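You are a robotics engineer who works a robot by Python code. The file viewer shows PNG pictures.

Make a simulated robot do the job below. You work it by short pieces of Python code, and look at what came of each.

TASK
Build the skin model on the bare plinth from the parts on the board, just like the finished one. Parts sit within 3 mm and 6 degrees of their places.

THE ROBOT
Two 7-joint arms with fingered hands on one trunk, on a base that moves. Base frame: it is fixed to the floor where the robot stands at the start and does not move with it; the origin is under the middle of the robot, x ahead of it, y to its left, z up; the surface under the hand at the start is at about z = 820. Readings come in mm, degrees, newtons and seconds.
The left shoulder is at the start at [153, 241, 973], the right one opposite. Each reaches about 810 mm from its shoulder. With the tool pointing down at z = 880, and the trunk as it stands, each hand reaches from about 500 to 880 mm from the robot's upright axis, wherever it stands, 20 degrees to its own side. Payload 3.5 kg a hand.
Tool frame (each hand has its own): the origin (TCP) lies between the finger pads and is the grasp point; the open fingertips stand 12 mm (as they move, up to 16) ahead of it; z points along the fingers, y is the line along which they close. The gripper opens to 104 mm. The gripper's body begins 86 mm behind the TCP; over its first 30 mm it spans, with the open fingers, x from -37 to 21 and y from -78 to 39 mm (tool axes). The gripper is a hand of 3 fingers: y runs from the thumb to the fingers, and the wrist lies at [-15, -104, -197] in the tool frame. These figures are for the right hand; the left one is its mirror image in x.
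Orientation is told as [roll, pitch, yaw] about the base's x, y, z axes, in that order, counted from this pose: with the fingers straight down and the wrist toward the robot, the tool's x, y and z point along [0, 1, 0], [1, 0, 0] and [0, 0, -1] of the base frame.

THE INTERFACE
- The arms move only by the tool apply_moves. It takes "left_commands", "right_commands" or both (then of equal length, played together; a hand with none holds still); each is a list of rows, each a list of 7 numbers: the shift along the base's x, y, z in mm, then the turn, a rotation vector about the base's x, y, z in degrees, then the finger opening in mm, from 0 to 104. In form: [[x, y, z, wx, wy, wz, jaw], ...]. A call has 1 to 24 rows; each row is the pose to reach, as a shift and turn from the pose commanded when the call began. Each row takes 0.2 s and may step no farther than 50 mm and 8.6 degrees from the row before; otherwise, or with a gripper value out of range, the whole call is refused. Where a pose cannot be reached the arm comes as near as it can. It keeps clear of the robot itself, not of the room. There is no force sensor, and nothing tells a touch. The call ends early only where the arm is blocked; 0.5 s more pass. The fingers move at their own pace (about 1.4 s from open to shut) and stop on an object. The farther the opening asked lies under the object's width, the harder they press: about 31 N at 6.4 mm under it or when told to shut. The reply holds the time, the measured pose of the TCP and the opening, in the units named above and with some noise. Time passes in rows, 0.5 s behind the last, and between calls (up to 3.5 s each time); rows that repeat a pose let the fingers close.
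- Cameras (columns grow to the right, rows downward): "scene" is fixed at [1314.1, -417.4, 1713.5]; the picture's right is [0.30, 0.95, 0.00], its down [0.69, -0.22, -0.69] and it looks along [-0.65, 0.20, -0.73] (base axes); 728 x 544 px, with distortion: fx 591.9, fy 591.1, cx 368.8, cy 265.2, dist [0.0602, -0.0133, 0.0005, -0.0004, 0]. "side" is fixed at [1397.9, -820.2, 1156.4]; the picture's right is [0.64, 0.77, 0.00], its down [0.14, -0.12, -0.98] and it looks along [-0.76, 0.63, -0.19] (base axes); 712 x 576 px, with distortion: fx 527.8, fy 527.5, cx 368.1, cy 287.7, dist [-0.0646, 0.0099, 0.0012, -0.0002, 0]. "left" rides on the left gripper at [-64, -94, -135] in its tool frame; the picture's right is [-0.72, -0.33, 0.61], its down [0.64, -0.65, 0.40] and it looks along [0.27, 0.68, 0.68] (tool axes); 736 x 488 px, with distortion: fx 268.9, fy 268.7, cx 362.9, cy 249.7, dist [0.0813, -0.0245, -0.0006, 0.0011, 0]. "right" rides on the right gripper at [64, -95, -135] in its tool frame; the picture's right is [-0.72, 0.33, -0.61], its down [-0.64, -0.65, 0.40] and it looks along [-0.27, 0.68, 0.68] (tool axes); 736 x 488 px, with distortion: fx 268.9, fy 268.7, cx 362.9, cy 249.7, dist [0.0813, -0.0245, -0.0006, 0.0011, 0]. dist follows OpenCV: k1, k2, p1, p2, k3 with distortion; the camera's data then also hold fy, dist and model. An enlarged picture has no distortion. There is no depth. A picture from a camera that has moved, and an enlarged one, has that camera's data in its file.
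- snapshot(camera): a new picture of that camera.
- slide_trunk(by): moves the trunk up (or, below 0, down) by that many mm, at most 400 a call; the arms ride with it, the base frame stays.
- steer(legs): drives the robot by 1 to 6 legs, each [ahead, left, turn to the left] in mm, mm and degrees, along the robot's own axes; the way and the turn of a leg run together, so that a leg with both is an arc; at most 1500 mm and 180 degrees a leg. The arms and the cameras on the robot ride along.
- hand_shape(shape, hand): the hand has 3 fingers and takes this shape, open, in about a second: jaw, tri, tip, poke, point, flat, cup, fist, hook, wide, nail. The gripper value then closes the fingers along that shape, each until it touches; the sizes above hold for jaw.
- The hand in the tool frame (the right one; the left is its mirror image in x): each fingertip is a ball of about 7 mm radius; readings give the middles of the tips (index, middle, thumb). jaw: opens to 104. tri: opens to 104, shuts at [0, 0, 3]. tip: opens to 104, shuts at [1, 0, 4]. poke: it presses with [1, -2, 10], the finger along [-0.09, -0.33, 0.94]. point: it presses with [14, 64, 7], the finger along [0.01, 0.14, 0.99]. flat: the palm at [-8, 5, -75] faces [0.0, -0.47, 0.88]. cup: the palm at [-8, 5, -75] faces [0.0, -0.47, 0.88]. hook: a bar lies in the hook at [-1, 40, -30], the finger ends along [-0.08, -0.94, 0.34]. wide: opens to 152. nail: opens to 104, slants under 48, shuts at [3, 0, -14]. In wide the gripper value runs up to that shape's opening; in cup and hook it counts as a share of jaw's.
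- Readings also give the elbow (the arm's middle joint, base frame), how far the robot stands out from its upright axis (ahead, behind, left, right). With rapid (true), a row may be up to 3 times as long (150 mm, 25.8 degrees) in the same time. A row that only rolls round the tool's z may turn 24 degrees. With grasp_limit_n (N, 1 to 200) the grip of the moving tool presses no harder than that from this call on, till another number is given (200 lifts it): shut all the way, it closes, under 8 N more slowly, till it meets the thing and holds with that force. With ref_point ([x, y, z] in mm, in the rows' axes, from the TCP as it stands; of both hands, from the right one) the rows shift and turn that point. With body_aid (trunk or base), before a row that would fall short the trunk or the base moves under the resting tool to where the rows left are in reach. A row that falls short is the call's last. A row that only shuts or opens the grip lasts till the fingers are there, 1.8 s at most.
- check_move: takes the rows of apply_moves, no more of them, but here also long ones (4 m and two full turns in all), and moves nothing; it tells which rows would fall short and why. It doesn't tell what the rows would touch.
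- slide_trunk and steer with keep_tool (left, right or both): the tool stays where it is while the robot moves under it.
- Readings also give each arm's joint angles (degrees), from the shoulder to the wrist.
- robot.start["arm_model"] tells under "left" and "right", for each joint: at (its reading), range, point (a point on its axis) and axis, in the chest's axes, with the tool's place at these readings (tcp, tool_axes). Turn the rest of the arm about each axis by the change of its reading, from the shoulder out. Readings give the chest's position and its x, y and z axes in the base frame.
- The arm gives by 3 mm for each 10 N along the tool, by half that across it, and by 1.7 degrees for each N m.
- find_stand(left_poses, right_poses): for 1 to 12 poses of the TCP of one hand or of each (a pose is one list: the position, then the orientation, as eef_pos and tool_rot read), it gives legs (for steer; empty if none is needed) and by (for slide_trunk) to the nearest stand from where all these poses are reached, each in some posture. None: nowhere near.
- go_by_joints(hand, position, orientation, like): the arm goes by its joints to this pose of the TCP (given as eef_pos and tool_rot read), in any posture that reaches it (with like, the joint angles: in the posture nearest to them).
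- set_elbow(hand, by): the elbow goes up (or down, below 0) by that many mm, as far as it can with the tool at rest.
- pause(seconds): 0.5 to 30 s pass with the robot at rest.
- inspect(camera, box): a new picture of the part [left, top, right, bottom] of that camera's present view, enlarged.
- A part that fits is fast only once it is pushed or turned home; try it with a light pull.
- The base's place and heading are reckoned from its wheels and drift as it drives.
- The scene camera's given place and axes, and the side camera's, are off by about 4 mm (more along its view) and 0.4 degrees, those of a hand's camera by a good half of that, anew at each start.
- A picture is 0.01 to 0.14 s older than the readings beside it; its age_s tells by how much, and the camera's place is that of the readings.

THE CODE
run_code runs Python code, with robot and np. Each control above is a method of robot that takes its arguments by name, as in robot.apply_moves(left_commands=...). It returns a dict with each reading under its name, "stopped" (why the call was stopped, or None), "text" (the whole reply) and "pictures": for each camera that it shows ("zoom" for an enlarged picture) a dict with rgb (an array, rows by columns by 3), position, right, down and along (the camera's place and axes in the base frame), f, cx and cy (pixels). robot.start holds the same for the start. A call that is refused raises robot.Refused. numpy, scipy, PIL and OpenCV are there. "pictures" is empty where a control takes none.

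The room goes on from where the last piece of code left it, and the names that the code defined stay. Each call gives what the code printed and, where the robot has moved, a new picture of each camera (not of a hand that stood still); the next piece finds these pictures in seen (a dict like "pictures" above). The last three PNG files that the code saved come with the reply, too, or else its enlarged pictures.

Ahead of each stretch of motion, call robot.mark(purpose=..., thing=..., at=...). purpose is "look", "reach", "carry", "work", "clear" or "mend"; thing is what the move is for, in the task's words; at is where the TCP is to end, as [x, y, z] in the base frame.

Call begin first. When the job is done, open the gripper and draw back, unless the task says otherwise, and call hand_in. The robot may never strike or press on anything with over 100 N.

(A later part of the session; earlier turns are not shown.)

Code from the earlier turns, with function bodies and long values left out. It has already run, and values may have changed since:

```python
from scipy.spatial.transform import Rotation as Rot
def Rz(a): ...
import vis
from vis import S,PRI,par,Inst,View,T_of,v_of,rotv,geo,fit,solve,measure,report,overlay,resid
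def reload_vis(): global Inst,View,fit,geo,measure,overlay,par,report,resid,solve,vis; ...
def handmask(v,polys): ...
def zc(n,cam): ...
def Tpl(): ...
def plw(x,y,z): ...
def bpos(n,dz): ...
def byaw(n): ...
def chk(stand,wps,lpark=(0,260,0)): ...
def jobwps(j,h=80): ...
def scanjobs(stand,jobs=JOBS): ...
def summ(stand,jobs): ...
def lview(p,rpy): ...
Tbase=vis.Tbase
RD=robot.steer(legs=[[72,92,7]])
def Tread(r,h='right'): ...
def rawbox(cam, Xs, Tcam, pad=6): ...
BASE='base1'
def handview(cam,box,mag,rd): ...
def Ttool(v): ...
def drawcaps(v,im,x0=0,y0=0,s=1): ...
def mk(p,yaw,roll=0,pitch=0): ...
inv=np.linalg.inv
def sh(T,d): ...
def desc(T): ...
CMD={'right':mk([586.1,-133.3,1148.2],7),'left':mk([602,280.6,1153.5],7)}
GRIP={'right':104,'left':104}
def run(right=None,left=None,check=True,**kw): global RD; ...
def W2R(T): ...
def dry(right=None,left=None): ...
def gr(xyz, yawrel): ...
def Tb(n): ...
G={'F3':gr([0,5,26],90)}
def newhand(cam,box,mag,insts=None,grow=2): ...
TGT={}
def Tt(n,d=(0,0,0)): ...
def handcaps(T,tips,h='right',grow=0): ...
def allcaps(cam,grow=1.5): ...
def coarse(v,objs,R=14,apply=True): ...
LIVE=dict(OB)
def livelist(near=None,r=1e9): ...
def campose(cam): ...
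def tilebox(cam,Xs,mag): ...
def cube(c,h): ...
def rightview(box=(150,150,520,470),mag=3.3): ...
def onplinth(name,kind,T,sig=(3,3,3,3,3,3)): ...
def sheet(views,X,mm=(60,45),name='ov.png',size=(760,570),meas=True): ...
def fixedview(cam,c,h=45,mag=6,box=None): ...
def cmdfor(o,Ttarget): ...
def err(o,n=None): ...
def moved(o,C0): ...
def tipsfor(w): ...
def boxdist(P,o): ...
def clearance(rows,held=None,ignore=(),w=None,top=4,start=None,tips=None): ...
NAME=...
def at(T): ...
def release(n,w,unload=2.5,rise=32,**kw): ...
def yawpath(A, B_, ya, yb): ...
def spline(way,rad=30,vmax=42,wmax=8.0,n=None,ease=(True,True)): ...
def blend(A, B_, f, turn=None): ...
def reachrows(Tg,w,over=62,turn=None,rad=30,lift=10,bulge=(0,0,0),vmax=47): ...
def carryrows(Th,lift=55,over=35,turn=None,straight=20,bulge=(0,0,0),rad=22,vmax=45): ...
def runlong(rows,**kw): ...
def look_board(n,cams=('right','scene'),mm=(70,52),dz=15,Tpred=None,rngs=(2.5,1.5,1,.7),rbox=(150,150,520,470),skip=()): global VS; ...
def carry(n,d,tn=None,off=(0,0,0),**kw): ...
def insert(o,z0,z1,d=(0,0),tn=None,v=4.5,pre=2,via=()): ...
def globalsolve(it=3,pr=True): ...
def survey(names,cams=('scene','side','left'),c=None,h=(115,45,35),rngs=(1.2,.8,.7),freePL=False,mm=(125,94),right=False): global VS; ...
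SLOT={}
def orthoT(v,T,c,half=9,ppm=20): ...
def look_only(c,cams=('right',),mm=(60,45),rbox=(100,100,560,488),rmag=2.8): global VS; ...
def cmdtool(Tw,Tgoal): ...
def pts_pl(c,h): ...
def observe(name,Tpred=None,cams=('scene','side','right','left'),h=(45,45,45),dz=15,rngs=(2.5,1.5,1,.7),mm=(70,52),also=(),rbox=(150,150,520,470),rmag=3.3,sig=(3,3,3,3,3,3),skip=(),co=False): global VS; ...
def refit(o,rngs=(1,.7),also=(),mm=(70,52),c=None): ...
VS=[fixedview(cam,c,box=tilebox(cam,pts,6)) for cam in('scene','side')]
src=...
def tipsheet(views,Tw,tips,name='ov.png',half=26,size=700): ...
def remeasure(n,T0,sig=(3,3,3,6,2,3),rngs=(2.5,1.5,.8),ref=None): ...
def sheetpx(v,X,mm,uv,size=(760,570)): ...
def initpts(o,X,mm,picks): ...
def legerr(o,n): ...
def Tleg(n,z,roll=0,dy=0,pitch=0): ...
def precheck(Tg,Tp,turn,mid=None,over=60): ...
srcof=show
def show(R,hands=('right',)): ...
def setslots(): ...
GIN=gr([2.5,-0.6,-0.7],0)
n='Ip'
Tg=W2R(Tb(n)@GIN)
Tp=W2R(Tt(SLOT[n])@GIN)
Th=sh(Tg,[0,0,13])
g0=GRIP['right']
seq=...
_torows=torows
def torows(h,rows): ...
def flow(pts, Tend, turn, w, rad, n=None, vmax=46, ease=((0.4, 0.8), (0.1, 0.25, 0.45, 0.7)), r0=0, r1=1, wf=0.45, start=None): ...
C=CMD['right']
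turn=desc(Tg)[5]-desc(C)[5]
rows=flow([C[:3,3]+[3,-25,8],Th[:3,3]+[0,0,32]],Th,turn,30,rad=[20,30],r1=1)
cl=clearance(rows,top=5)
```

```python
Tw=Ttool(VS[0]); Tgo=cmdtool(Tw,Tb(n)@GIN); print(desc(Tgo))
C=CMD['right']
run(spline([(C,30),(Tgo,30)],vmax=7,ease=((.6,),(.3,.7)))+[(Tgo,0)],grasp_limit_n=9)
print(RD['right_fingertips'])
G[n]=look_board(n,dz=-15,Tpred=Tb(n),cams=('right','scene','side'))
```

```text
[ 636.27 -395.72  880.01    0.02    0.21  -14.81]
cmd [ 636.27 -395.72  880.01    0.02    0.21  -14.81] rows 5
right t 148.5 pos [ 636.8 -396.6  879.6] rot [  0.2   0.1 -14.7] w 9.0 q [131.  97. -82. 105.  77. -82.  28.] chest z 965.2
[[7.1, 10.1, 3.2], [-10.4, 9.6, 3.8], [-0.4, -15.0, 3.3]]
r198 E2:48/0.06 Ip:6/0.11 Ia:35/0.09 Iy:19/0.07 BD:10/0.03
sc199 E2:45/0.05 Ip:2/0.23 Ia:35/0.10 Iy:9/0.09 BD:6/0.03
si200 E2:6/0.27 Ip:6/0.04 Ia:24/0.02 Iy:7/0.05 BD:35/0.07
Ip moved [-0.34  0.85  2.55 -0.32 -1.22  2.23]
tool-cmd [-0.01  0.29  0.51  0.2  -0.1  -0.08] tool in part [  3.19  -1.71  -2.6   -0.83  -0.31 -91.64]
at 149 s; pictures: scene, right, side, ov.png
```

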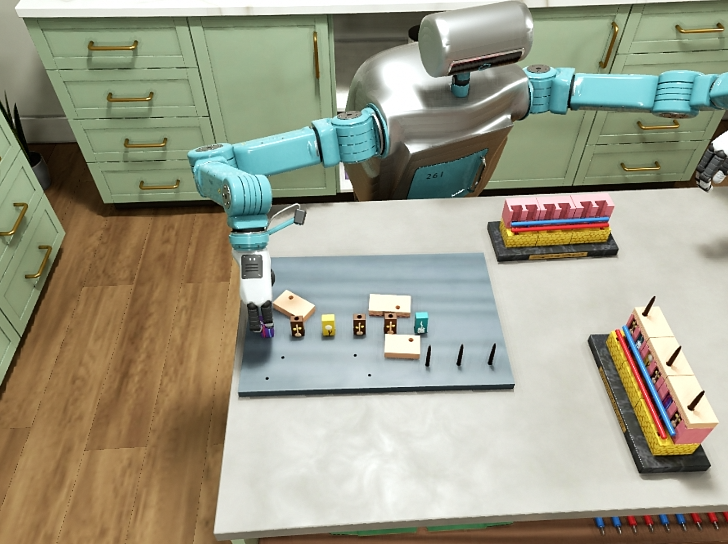

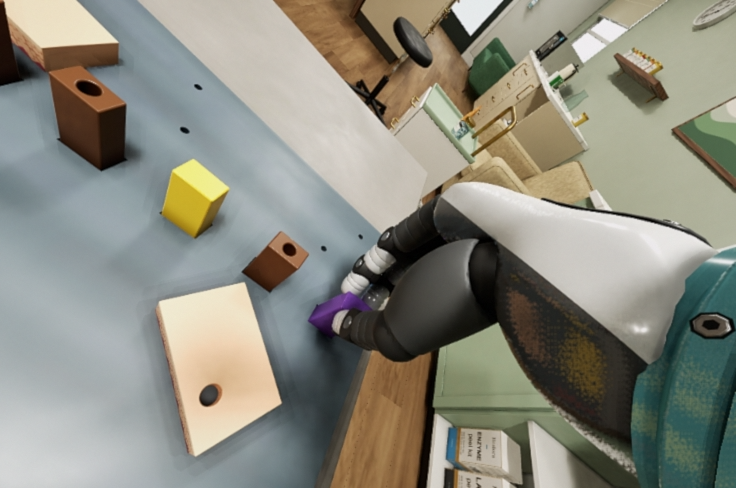

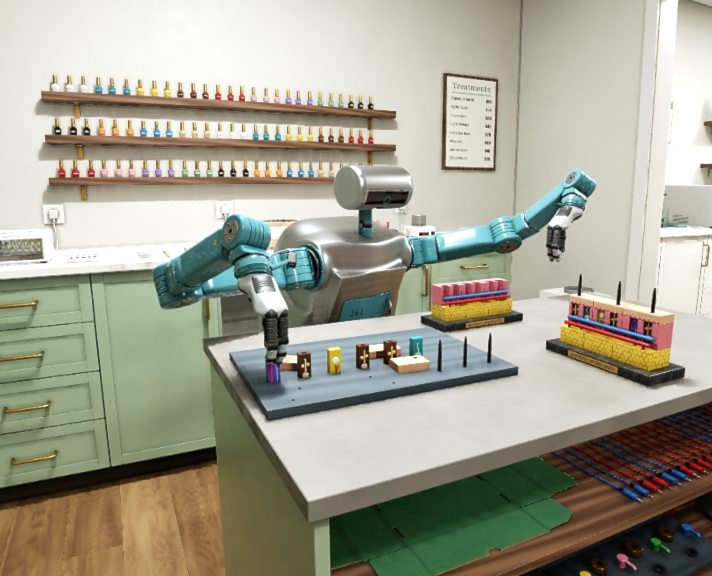

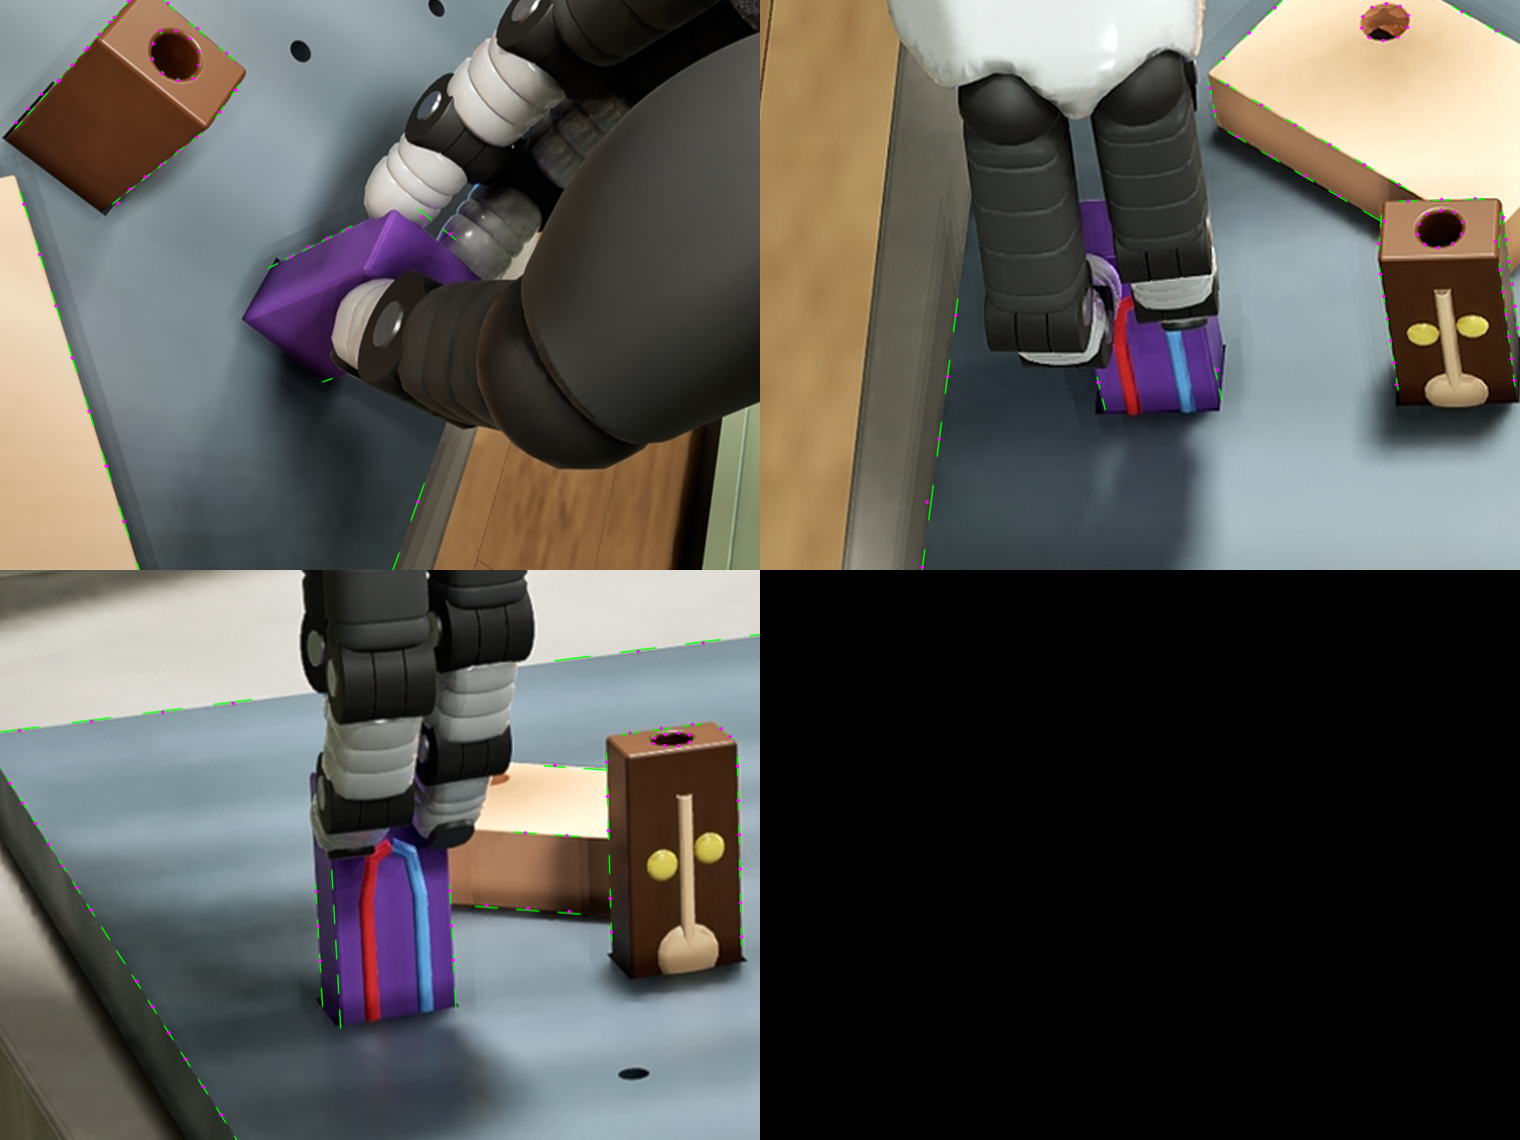

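```python
src=src.replace("""        if k=='A': g.circ((0,hy,0),hr,10,'hole',0.4)""","""        if k=='A': g.circ((0,hy,0),hr,10,'hole',0.4)
        e=0.3*r;a=w/2-e;b=d/2-e
        def inner(A,B,n,n1,n2):
            i0=len(g.r);g.seg(A,B,n,0,'in',0.45);g.nn.append((i0,len(g.r),np.array(n1,float),np.array(n2,float)))
        for sx in(-1,1):
            for sy in(-1,1): inner((sx*a,sy*b,-H+1),(sx*a,sy*b,-1),8,(sx,0,0),(0,sy,0))
            inner((sx*a,-b+.5,-e),(sx*a,b-.5,-e),3,(sx,0,0),(0,0,1)); inner((-a+.5,sx*b,-e),(a-.5,sx*b,-e),5,(0,sx,0),(0,0,1))""")
src=src.replace("g.box=[];g.w=[]","g.box=[];g.w=[];g.nn=[]")
src=src.replace("    al=list(v.insts)+list(v.occ)\n    if o not in al: al.append(o)","    ok&=facing(o,c)\n    al=list(v.insts)+list(v.occ)\n    if o not in al: al.append(o)")
src=src.replace("def measure(","""def facing(o,c):
    g=geo(o.kind);ok=np.ones(len(g.P),bool)
    if g.nn:
        T=o.T();u=(c-T[:3,3])@T[:3,:3];u/=np.linalg.norm(u)
        for i0,i1,n1,n2 in g.nn: ok[i0:i1]=(u@n1>.18)&(u@n2>.18)
    return ok
def measure(""")
src=src.replace("vis=~hidden(P,Rc[1],al,o,caps=v.caps)","vis=~hidden(P,Rc[1],al,o,caps=v.caps)&facing(o,Rc[1])")
src=src.replace("g.cuboid((-w/2,-d/2,-H),(w/2,d/2,0),(3,2,7),r=r,wb=0.7)","g.cuboid((-w/2,-d/2,-H),(w/2,d/2,0),(5,3,10),r=r,wb=0.7)")
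_V,_I=vis.View,vis.Inst; reload_vis(); vis.View,vis.Inst=_V,_I
srcof(handcaps); srcof(rightview); srcof(fixedview); srcof(sheet); srcof(livelist); srcof(tipsfor)
x=remeasure(n,Tb(n)@T_of([0,1.5,0,-2,0,0]),sig=(2,2,.5,4,4,4),rngs=(1.5,1,.7))
print(desc(inv(x.T())@Ttool(VS[0]))); sheet(VS,x.T()[:3,3]-[0,0,15],(70,52))
```

```text
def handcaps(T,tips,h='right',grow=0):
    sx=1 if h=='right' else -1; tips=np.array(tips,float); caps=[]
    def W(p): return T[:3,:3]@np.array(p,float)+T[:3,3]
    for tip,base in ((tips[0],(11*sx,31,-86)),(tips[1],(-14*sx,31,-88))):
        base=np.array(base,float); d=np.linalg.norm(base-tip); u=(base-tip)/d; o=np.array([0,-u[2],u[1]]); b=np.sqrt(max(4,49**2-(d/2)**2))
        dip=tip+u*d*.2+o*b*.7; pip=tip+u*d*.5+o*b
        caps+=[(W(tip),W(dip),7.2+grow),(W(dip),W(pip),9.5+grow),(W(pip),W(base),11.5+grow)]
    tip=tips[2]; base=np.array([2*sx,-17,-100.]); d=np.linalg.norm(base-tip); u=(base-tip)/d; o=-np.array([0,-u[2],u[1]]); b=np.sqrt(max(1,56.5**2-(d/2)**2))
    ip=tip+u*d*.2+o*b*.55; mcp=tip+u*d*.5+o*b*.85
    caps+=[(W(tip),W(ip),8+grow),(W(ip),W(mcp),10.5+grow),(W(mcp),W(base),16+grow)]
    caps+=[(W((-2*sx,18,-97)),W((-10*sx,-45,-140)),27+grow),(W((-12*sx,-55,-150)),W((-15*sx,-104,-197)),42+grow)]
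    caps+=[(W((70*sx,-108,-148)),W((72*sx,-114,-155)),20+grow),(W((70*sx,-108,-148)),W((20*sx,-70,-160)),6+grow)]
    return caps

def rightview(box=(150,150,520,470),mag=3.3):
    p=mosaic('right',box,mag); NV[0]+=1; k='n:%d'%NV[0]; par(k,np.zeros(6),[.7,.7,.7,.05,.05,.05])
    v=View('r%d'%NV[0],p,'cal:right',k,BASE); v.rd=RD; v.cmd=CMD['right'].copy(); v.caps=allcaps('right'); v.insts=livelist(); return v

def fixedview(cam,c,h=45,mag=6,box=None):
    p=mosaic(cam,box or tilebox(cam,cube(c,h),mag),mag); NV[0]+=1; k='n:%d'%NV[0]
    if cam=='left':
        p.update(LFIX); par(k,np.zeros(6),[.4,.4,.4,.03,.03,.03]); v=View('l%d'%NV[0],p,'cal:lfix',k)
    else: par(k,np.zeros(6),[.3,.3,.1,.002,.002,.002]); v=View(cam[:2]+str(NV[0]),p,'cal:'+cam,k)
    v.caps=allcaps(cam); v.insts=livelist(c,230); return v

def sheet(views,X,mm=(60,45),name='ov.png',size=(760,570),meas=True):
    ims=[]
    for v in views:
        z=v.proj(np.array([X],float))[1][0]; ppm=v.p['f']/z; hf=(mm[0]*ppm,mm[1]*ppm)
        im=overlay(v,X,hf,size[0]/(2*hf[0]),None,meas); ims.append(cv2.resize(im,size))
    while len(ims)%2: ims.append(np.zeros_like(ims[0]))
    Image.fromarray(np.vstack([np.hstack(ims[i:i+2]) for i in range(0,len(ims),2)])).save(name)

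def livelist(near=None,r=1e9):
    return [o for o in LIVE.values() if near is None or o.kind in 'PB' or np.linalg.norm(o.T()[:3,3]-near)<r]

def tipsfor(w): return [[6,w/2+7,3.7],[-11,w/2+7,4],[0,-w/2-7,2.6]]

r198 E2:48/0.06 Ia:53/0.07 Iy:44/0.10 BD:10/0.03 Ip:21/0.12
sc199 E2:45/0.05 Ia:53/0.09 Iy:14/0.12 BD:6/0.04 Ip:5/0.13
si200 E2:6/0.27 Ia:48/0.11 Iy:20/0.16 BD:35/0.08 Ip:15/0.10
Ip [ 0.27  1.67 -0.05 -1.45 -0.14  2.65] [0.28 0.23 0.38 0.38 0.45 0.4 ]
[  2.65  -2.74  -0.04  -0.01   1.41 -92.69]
at 149 s; pictures: ov.png
```

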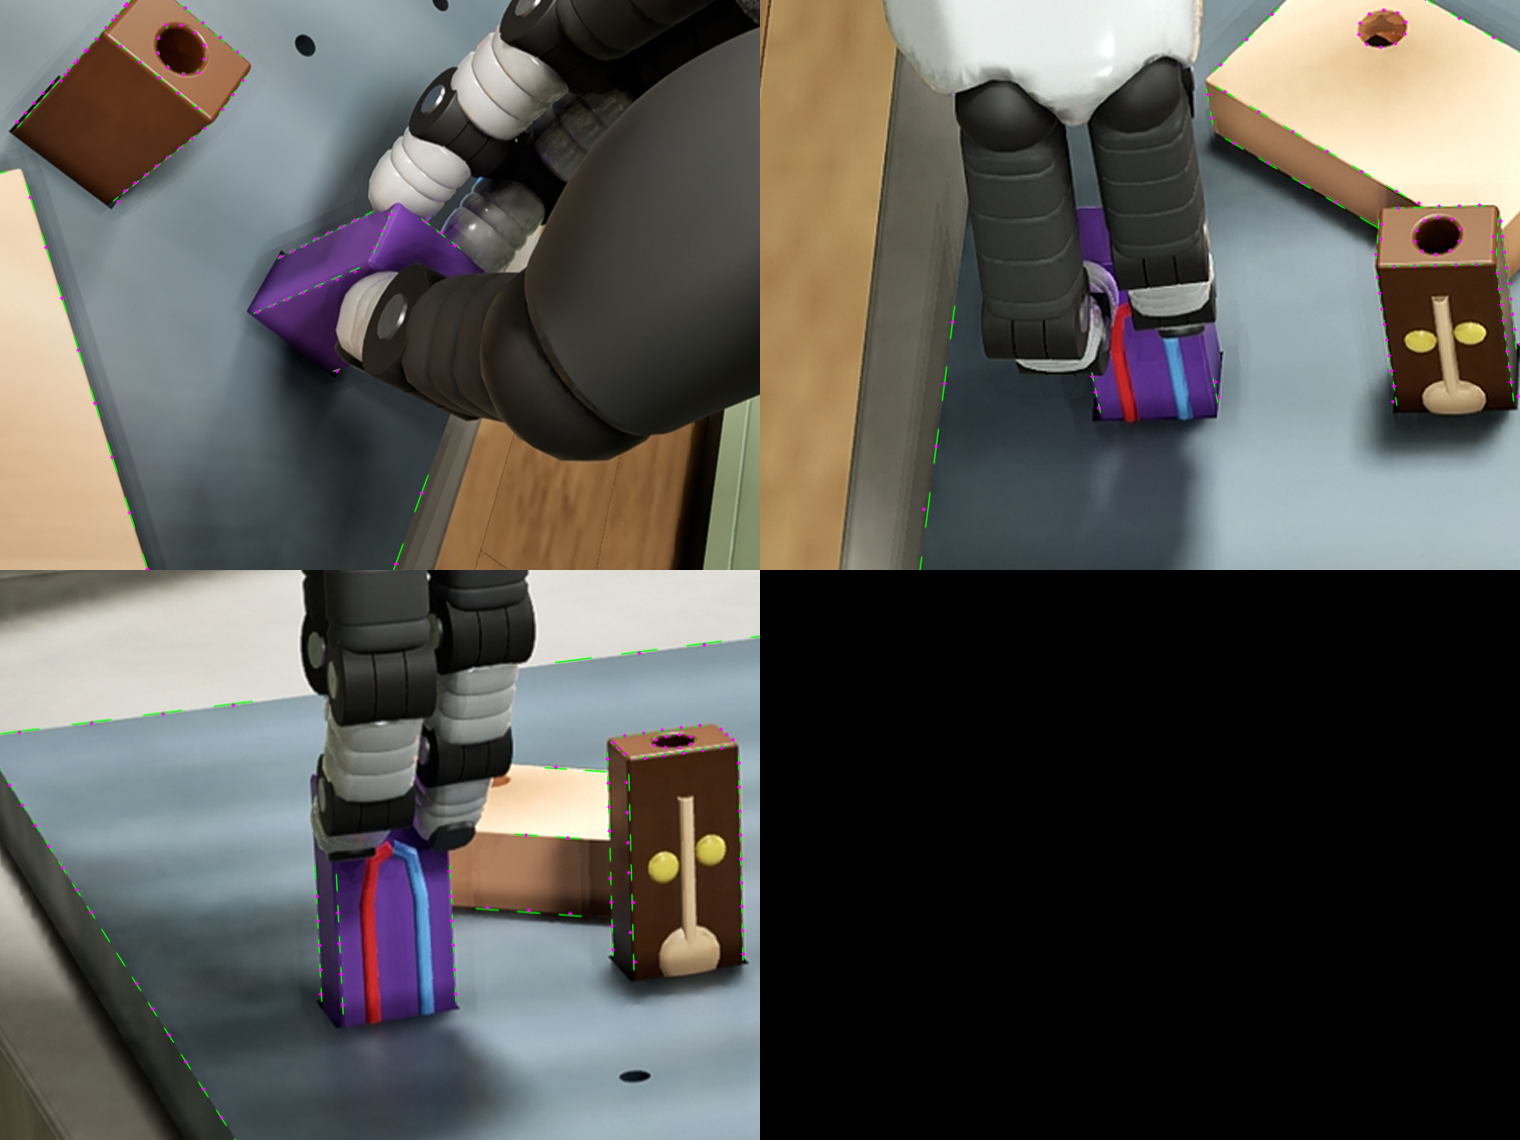

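```python
G[n]=inv(x.T())@Ttool(VS[0])
robot.mark(purpose='carry',thing=NAME[n],at=at(W2R(Tt(SLOT[n])@G[n])))
C=CMD['right'].copy()
A=W2R(Tb(n)@T_of([0,0,0,0,0,-2.0])@inv(Tb(n))@Tbase(BASE)@C)   # yaw back
A=blend(C,A,1); A[:3,3]=C[:3,3]+(W2R(Tb(n))[:3,:3]@np.array([-.2,-1.2,0]))
rows=[(sh(A,[0,0,z]),0) for z in (1.2,4.5,10,17,22)]
run(rows)
Gl=look_board(n,dz=-25,Tpred=moved(x,C),cams=('right','scene','side'))
```

```text
cmd [ 637.37 -396.22  902.01    0.01    0.21  -16.81] rows 5
right t 150.0 pos [ 638.6 -396.3  901.5] rot [  0.2   0.1 -16.8] w 8.7 q [132.  95. -79. 104.  76. -87.  29.] chest z 965.2
r203 E2:44/0.04 Ip:28/0.11 Ia:53/0.09 Iy:44/0.10 BD:11/0.03
sc204 E2:45/0.04 Ip:18/0.09 Ia:53/0.08 Iy:14/0.11 BD:6/0.06
si205 E2:17/0.13 Ip:35/0.08 Ia:48/0.10 Iy:20/0.16 BD:32/0.09
Ip moved [-0.41 -2.67 19.81  0.09 -0.61 -2.87]
tool-cmd [ 0.75  0.19 -0.16  0.19 -0.14 -0.08] tool in part [  3.06  -2.37   1.37  -0.66   1.22 -91.83]
at 150 s; pictures: scene, right, side, ov.png
```

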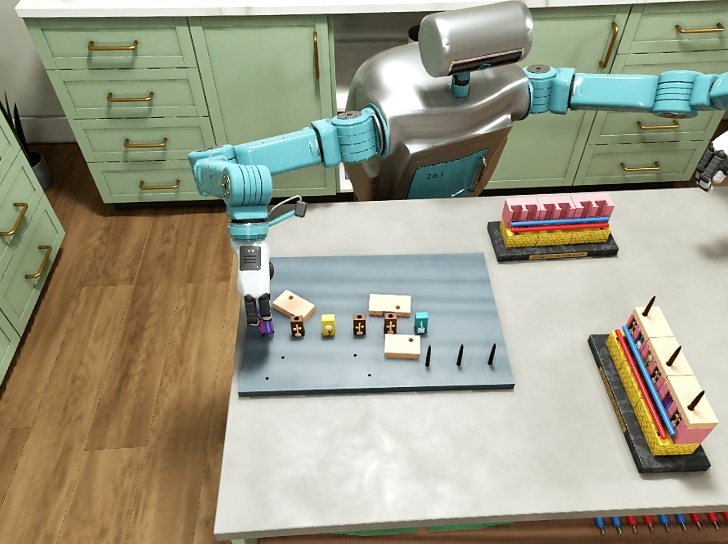

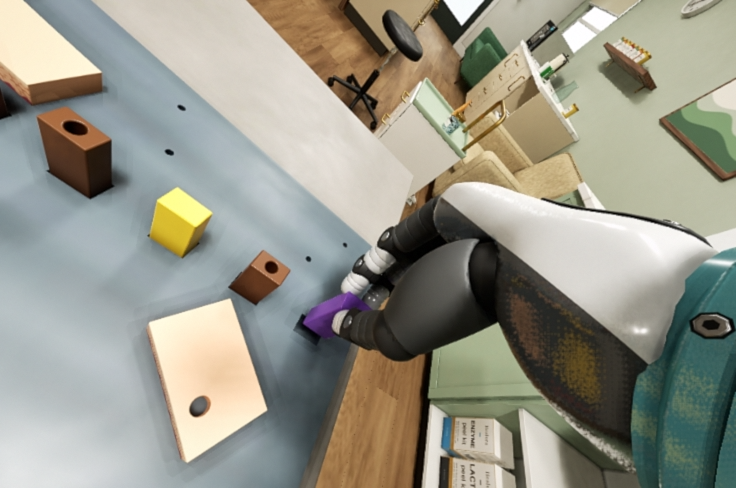

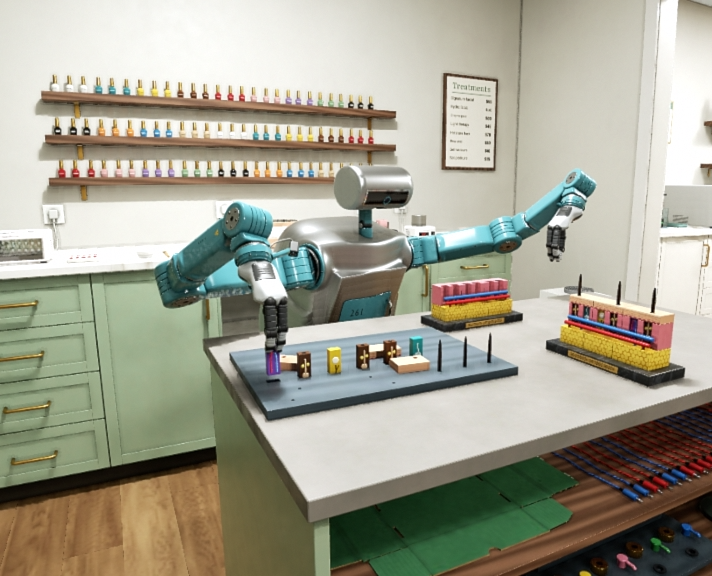

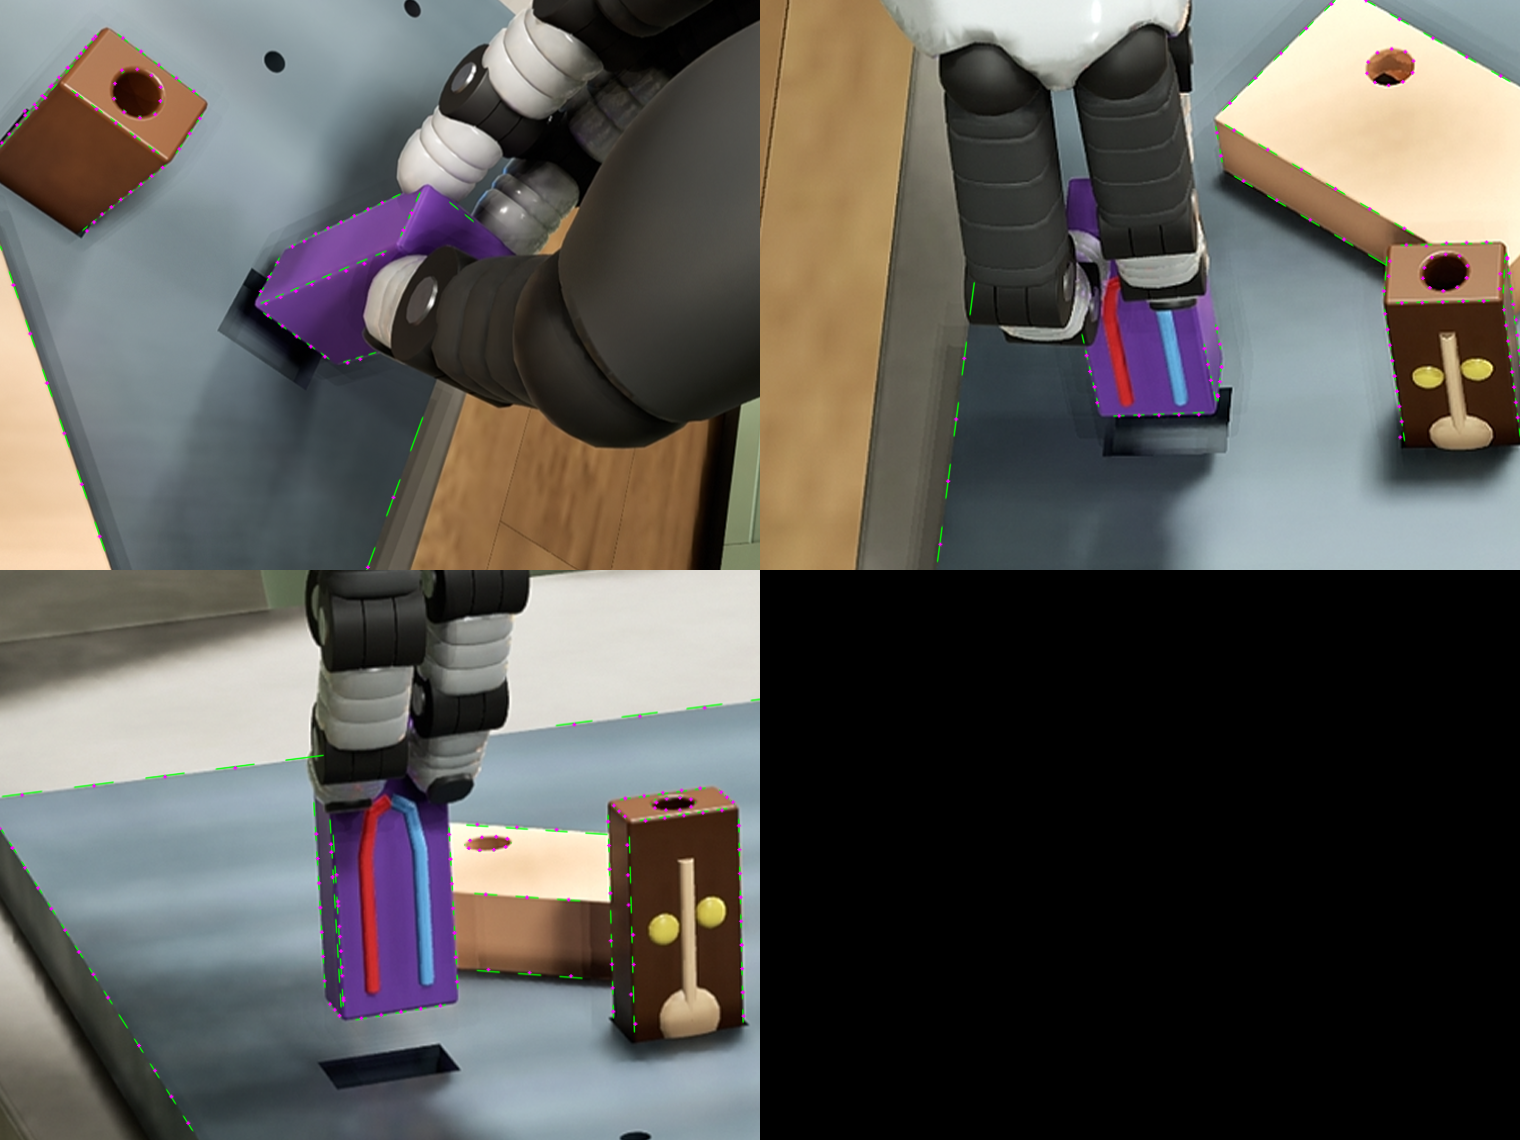

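```python
o=LIVE[n]; old=PRI.get('dI'); 
PRI['dI']=(S['dI'].copy(),np.array([.05,.05,3,.01,.01,.01])); S['dI'][2]=51.6; S[o.k][2]+=1.4
sd=fit(VS,[o.k,'dI']+[v.loc[1] for v in VS],(1.2,.8,.7)); report(VS)
print(S['dI'],sd['dI'],sd[o.k]); Gl=inv(o.T())@Ttool(VS[0]); print(desc(Gl), v_of(inv(Tb(n))@o.T()))
sheet(VS,o.T()[:3,3]-[0,0,25],(48,36))
```

```text
r203 E2:44/0.04 Ip:30/0.14 Ia:50/0.08 Iy:42/0.06 BD:11/0.03
sc204 E2:45/0.04 Ip:18/0.07 Ia:50/0.05 Iy:13/0.13 BD:6/0.05
si205 E2:17/0.14 Ip:35/0.09 Ia:46/0.09 Iy:19/0.24 BD:32/0.09
[21.86 13.83 51.17  0.85  4.2  -0.05] [0.02 0.04 0.4  0.01 0.01 0.01] [0.24 0.19 0.38 0.25 0.3  0.26]
[  2.93  -2.61   0.21  -0.44   1.56 -91.52] [ 0.05 -0.22 21.01 -1.65 -0.54 -0.52]
at 150 s; pictures: ov.png
```

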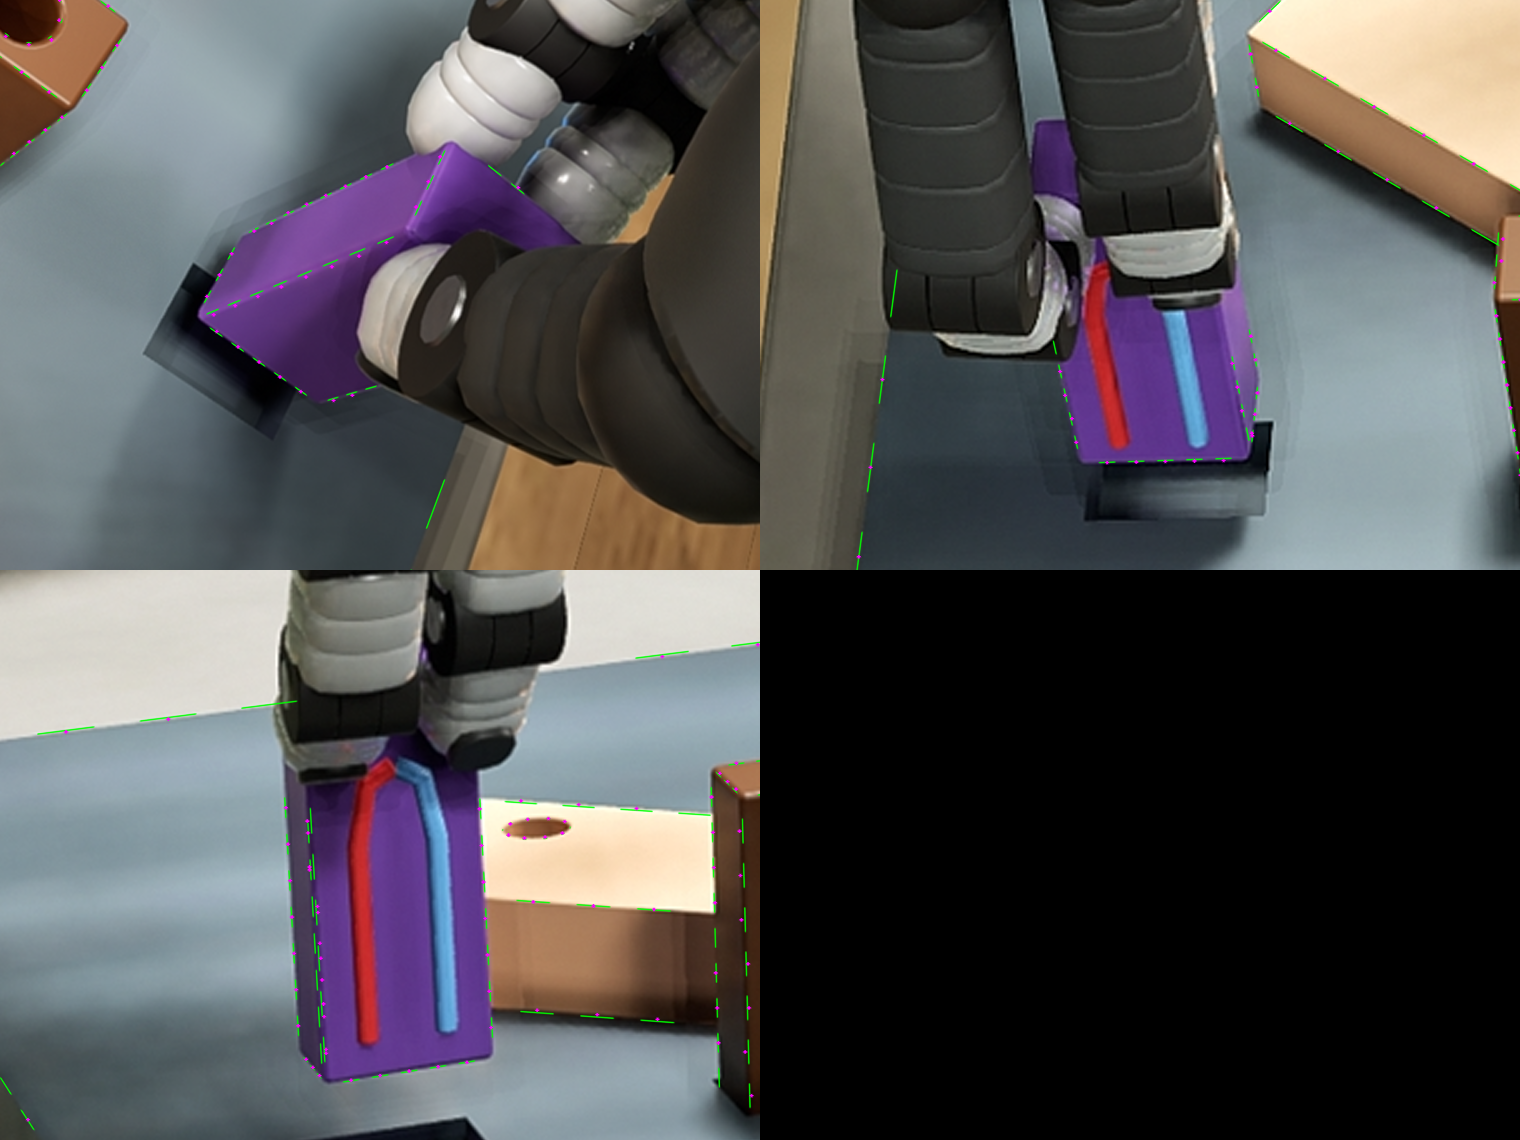

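```python
src=src.replace("        for i0,i1,n1,n2 in g.nn: ok[i0:i1]=(u@n1>.18)&(u@n2>.18)","        for i0,i1,n1,n2 in g.nn: ok[i0:i1]=(u@n1>.18)&(u@n2>.18)\n        ok&=~((g.tag=='vert')&(np.sign(g.P[:,0])*u[0]>.18)&(np.sign(g.P[:,1])*u[1]>.18))")
_V,_I=vis.View,vis.Inst; reload_vis(); vis.View,vis.Inst=_V,_I
S['dI'][:3]=[21.85,13.82,51.15]; PRI['dI']=(S['dI'].copy(),np.array([.05,.05,.4,.01,.01,.01])); setslots(); G[n]=Gl
def carryI(n,dz=46.5,lift=None,over=14,pre=(),off=(0,0,0),dxy=(0,0),turn=None,rise=50):
    Th=sh(W2R(Tt(SLOT[n],(dxy[0],dxy[1],dz))@G[n]),-np.array(off,float)); C=pre[-1][0] if pre else CMD['right']
    A=C[:3,3]+[0,0,rise]; top=Th[:3,3]+[0,0,over]; u=top-A; u[2]=0; u/=np.linalg.norm(u)
    B_=A+u*120; B_[2]=min(top[2],A[2]+25)
    rows=list(pre)+flow([A,B_,top-u*60+[0,0,3],top],Th,turn,0,rad=[rise*.45,60,40,over*.9],ease=((.3,.55,.8),(.1,.28,.6)),r0=2,r1=2,start=C)
    cl=clearance(rows,held=(n,G[n]),w=RD['right_grip_width'],tips=RD['right_fingertips'],top=5)
    robot.mark(purpose='carry',thing=NAME[n],at=at(W2R(Tt(SLOT[n])@G[n])))
    return rows,cl
rows,cl=carryI(n,rise=55)
for T,j in rows: print(desc(T),j)
dry(rows)
```

```text
clearance [('part-D3', 5.3, 20), ('part-D2', 15.7, 20), ('part-D1', 24.2, 16), ('part-Ia', 30.3, 3), ('part-Vb', 31.2, 20)]
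[ 637.37 -396.22  915.29    0.01    0.21  -16.81] 0.0
[ 637.32 -395.61  939.59    0.01    0.21  -16.81] 0.0
[ 635.06 -371.62  962.15   -0.01    0.27  -16.71] 0.0
[ 630.99 -328.48  971.15   -0.04    0.36  -16.54] 0.0
[ 626.89 -285.02  978.36   -0.07    0.44  -16.38] 0.0
[ 622.76 -241.18  982.76   -0.1     0.53  -16.22] 0.0
[ 618.62 -197.16  984.64   -0.14    0.62  -16.06] 0.0
[ 614.47 -153.12  986.1    -0.17    0.7   -15.9 ] 0.0
[ 610.32 -109.08  987.56   -0.2     0.79  -15.74] 0.0
[606.17 -65.04 989.02  -0.23   0.88 -15.57] 0.0
[602.02 -21.01 990.48  -0.26   0.96 -15.41] 0.0
[597.87  23.03 991.94  -0.29   1.05 -15.25] 0.0
[593.72  67.07 993.4   -0.32   1.14 -15.09] 0.0
[589.57 111.11 994.86  -0.35   1.23 -14.93] 0.0
[585.42 155.15 996.32  -0.38   1.31 -14.77] 0.0
[581.26 199.19 997.57  -0.41   1.4  -14.61] 0.0
[577.11 243.25 997.05  -0.44   1.49 -14.45] 0.0
[574.63 269.55 995.05  -0.46   1.55 -14.34] 0.0
[573.96 276.7  985.79  -0.46   1.55 -14.34] 0.0
[573.94 276.91 981.37  -0.46   1.55 -14.34] 0.0
every row is in reach
right fingertips at the last pose, as now bent (base frame): [[586.0, 281.0, 977.0], [581.0, 263.0, 977.0], [560.0, 280.0, 978.0]]
at 150 s; pictures: scene, side
```

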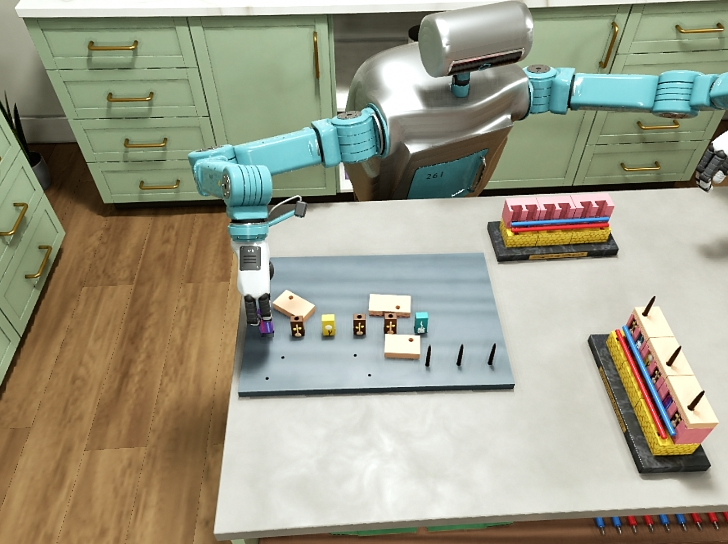

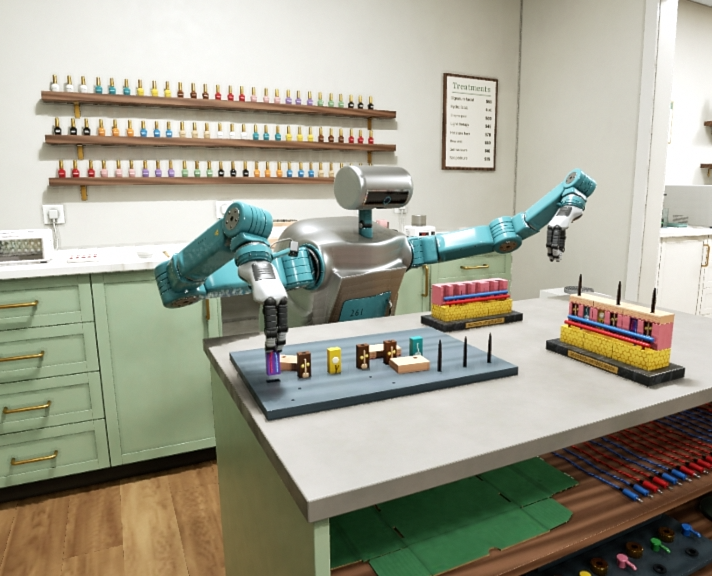

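```python
run(rows)
o=observe(n,Tpred=Tt(SLOT[n],(0,0,46.5)),dz=-40,h=(45,45,55),rngs=(3,2,1.2,.7),mm=(64,48),also=('D3',))
```

```text
cmd [573.94 276.91 981.37  -0.46   1.55 -14.34] rows 20
right t 154.4 pos [575.7 275.7 981. ] rot [ -0.5   1.3 -14.3] w 8.5 q [ 153.  -16.  -91.   66.   95. -103.   99.] chest z 966.1
sc207 F1:2/0.78 F2:8/0.20 F3:16/0.08 D1:7/0.16 D2:36/0.07 D3:31/0.06 Ip:32/0.13 Vb:40/0.05 Vr:39/0.06 PL:2/0.01
si208 F1:37/0.15 F2:16/0.08 F3:29/0.15 D1:56/0.12 D2:44/0.13 D3:38/0.12 Ip:30/0.21 Vb:50/0.17 Vr:52/0.06 PL:5/0.02
r209 F1:11/0.10 F2:12/0.34 F3:24/0.14 D1:47/0.13 D2:22/0.06 D3:56/0.10 Ip:31/0.10 Vb:4/0.20 Vr:3/0.52 PL:50/0.05 BD:7/0.03
l210 F1:10/0.05 F2:12/0.11 F3:21/0.06 D1:35/0.13 D2:25/0.13 D3:53/0.07 Ip:34/0.07 Vb:1/0.08 Vr:6/0.51 PL:23/0.10 BD:26/0.07
Ip err [ 0.71 -1.07 45.03  1.4   0.28 -4.9 ] sd [0.08 0.09 0.05 0.13 0.11 0.18]
   D3 err [ 0.27  0.17 -0.14  0.16 -0.01  0.27]
tool-cmd [ 1.84 -0.16 -2.09 -0.12 -0.27 -0.01] tool in part [  2.76  -3.16  -0.31  -0.24  -0.1  -86.62]
at 154 s; pictures: scene, right, side, ov.png
```

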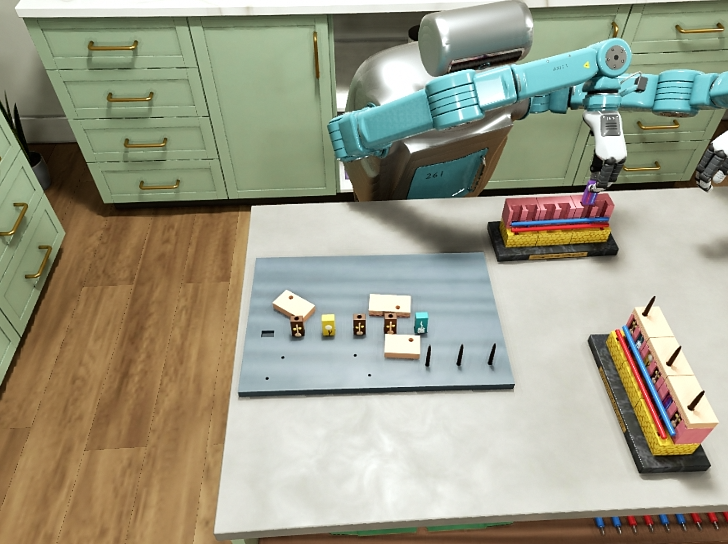

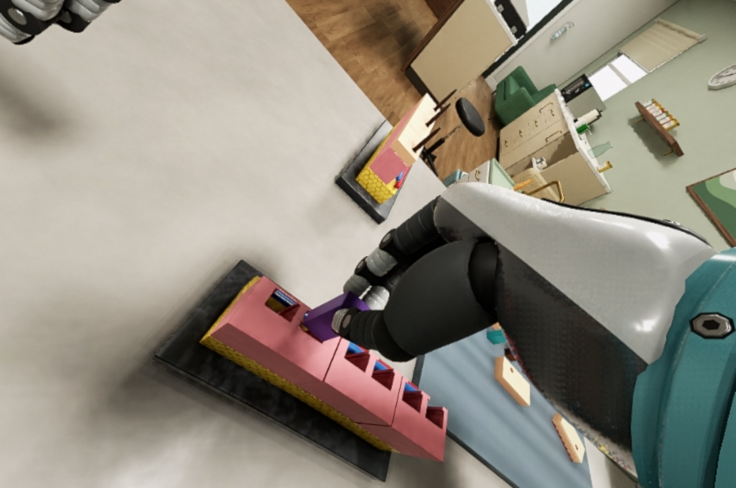

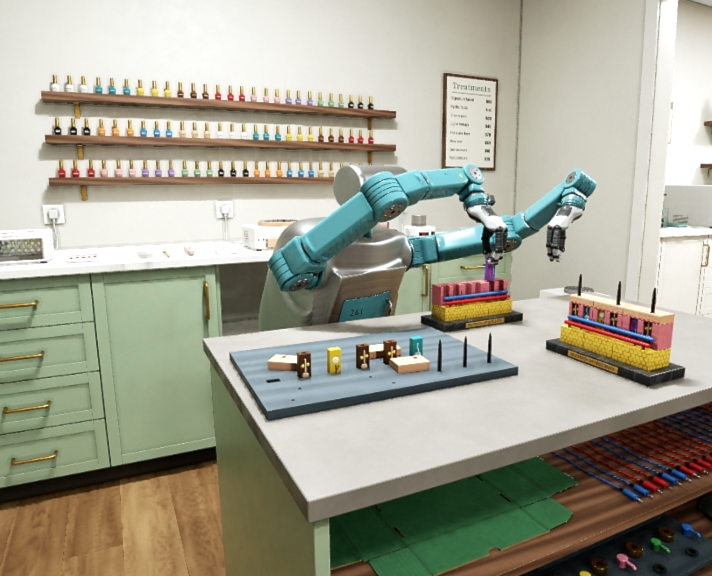

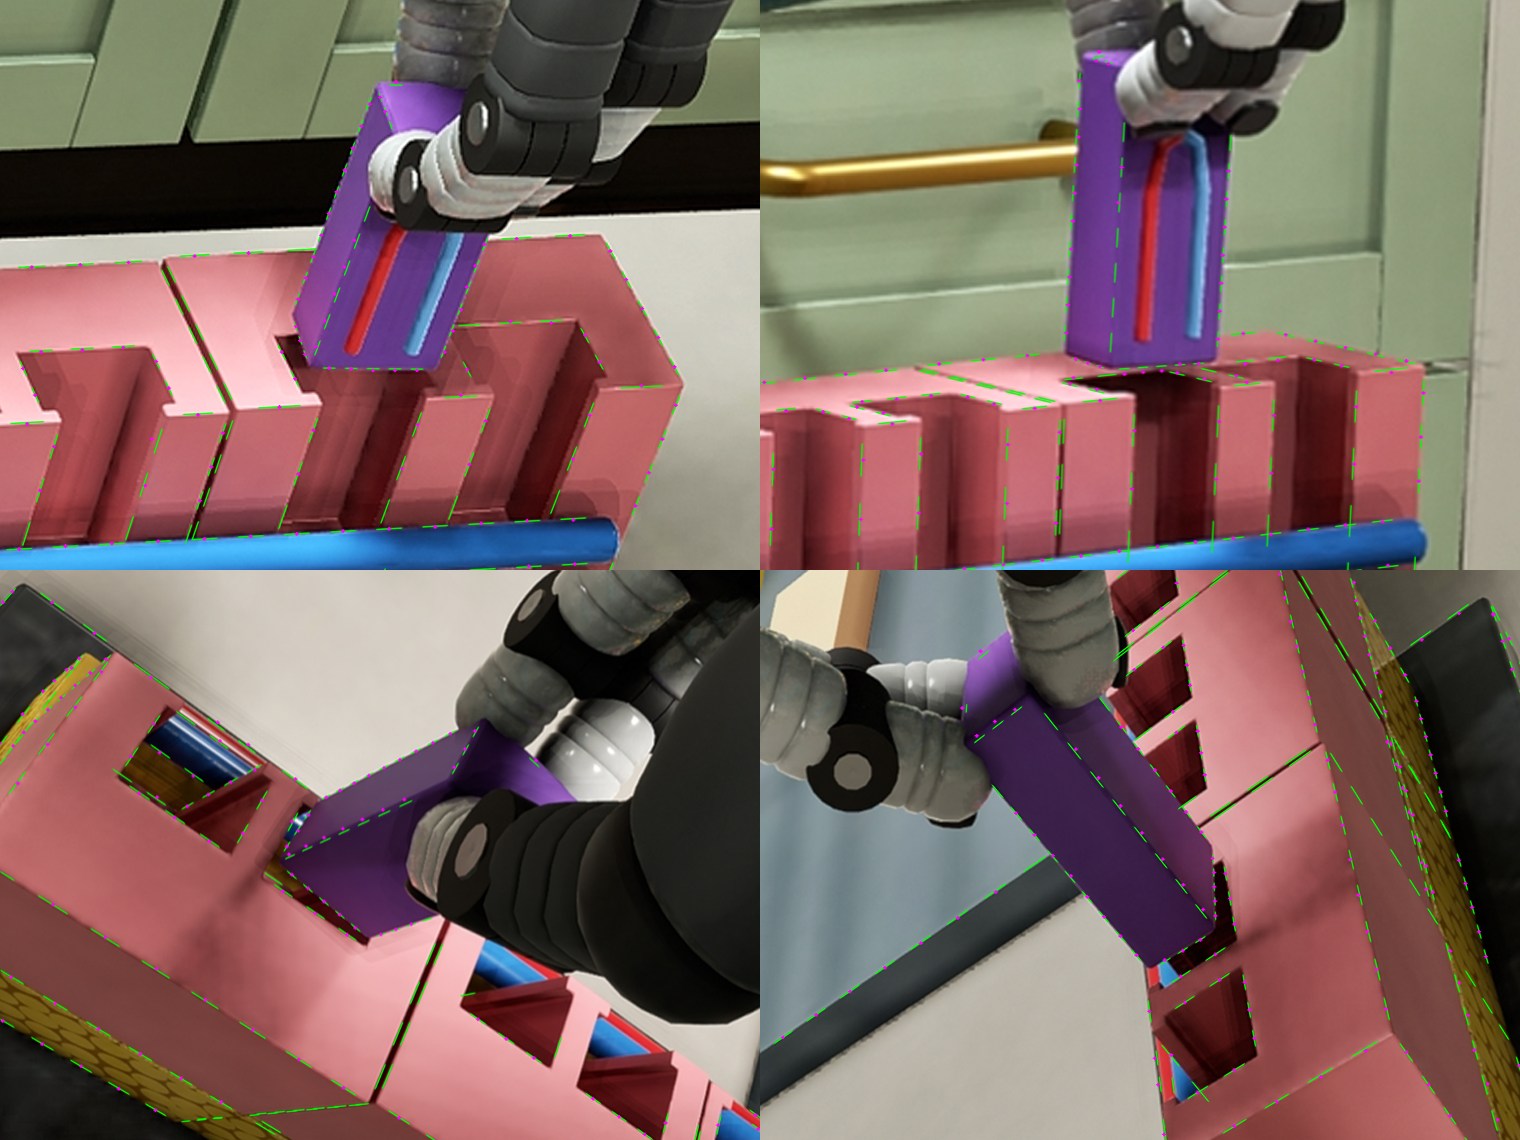

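```python
print(RD['right_fingertips']); setslots(); print(TGT[SLOT[n]])
C0=CMD['right'].copy(); Ta=cmdfor(o,Tt(SLOT[n],(0,0,43.3)))
run([(blend(C0,Ta,.6),0),(Ta,0)])
o=observe(n,Tpred=moved(o,C0),dz=-40,h=(45,45,55),rngs=(1.5,1,.7),mm=(64,48),also=('D3',)); print(RD['right_fingertips'])
def foot(o):
    T=inv(Tt(SLOT[o.name]))@o.T(); return (T@[0,0,-S['dI'][2],1])[:3]+[0,0,S['dI'][2]]
print('foot',foot(o))
```

```text
[[4.7, 10.2, 3.8], [-10.4, 9.6, 3.8], [1.8, -13.6, 2.4]]
[51.69  0.56 91.7 ]
cmd [572.66 276.39 979.69  -0.14   0.16  -9.43] rows 2
right t 155.2 pos [573.  275.8 978.5] rot [-0.2  0.1 -9.2] w 8.6 q [ 153.  -14.  -90.   71.   93. -100.   98.] chest z 966.1
sc212 F1:2/0.75 F2:8/0.17 F3:19/0.08 D1:7/0.14 D2:36/0.07 D3:33/0.08 Ip:31/0.13 Vb:40/0.05 Vr:39/0.07 PL:2/0.04
si213 F1:40/0.16 F2:16/0.08 F3:30/0.17 D1:56/0.11 D2:43/0.14 D3:37/0.11 Ip:34/0.13 Vb:50/0.14 Vr:52/0.06 PL:7/0.05
r214 F1:9/0.14 F2:13/0.04 F3:29/0.09 D1:37/0.12 D2:23/0.05 D3:55/0.10 Ip:31/0.11 Vb:3/0.21 Vr:2/0.27 PL:42/0.11 BD:4/0.12
l215 F1:10/0.05 F2:12/0.06 F3:26/0.06 D1:29/0.15 D2:24/0.08 D3:50/0.06 Ip:35/0.12 Vb:1/0.04 Vr:6/0.52 PL:24/0.11 BD:22/0.15
Ip err [-0.36  0.65 43.91  0.79 -0.13  1.32] sd [0.08 0.09 0.05 0.13 0.11 0.17]
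   D3 err [ 0.27  0.11 -0.13  0.14 -0.05  0.24]
tool-cmd [ 1.1  -0.02 -1.47 -0.13 -0.19  0.1 ] tool in part [  2.84  -3.1   -0.31  -0.43  -0.8  -87.83]
[[4.7, 10.2, 3.8], [-10.4, 9.6, 3.8], [-0.8, -14.6, 3.0]]
foot [-0.24  1.35 43.91]
at 155 s; pictures: scene, right, side, ov.png
```

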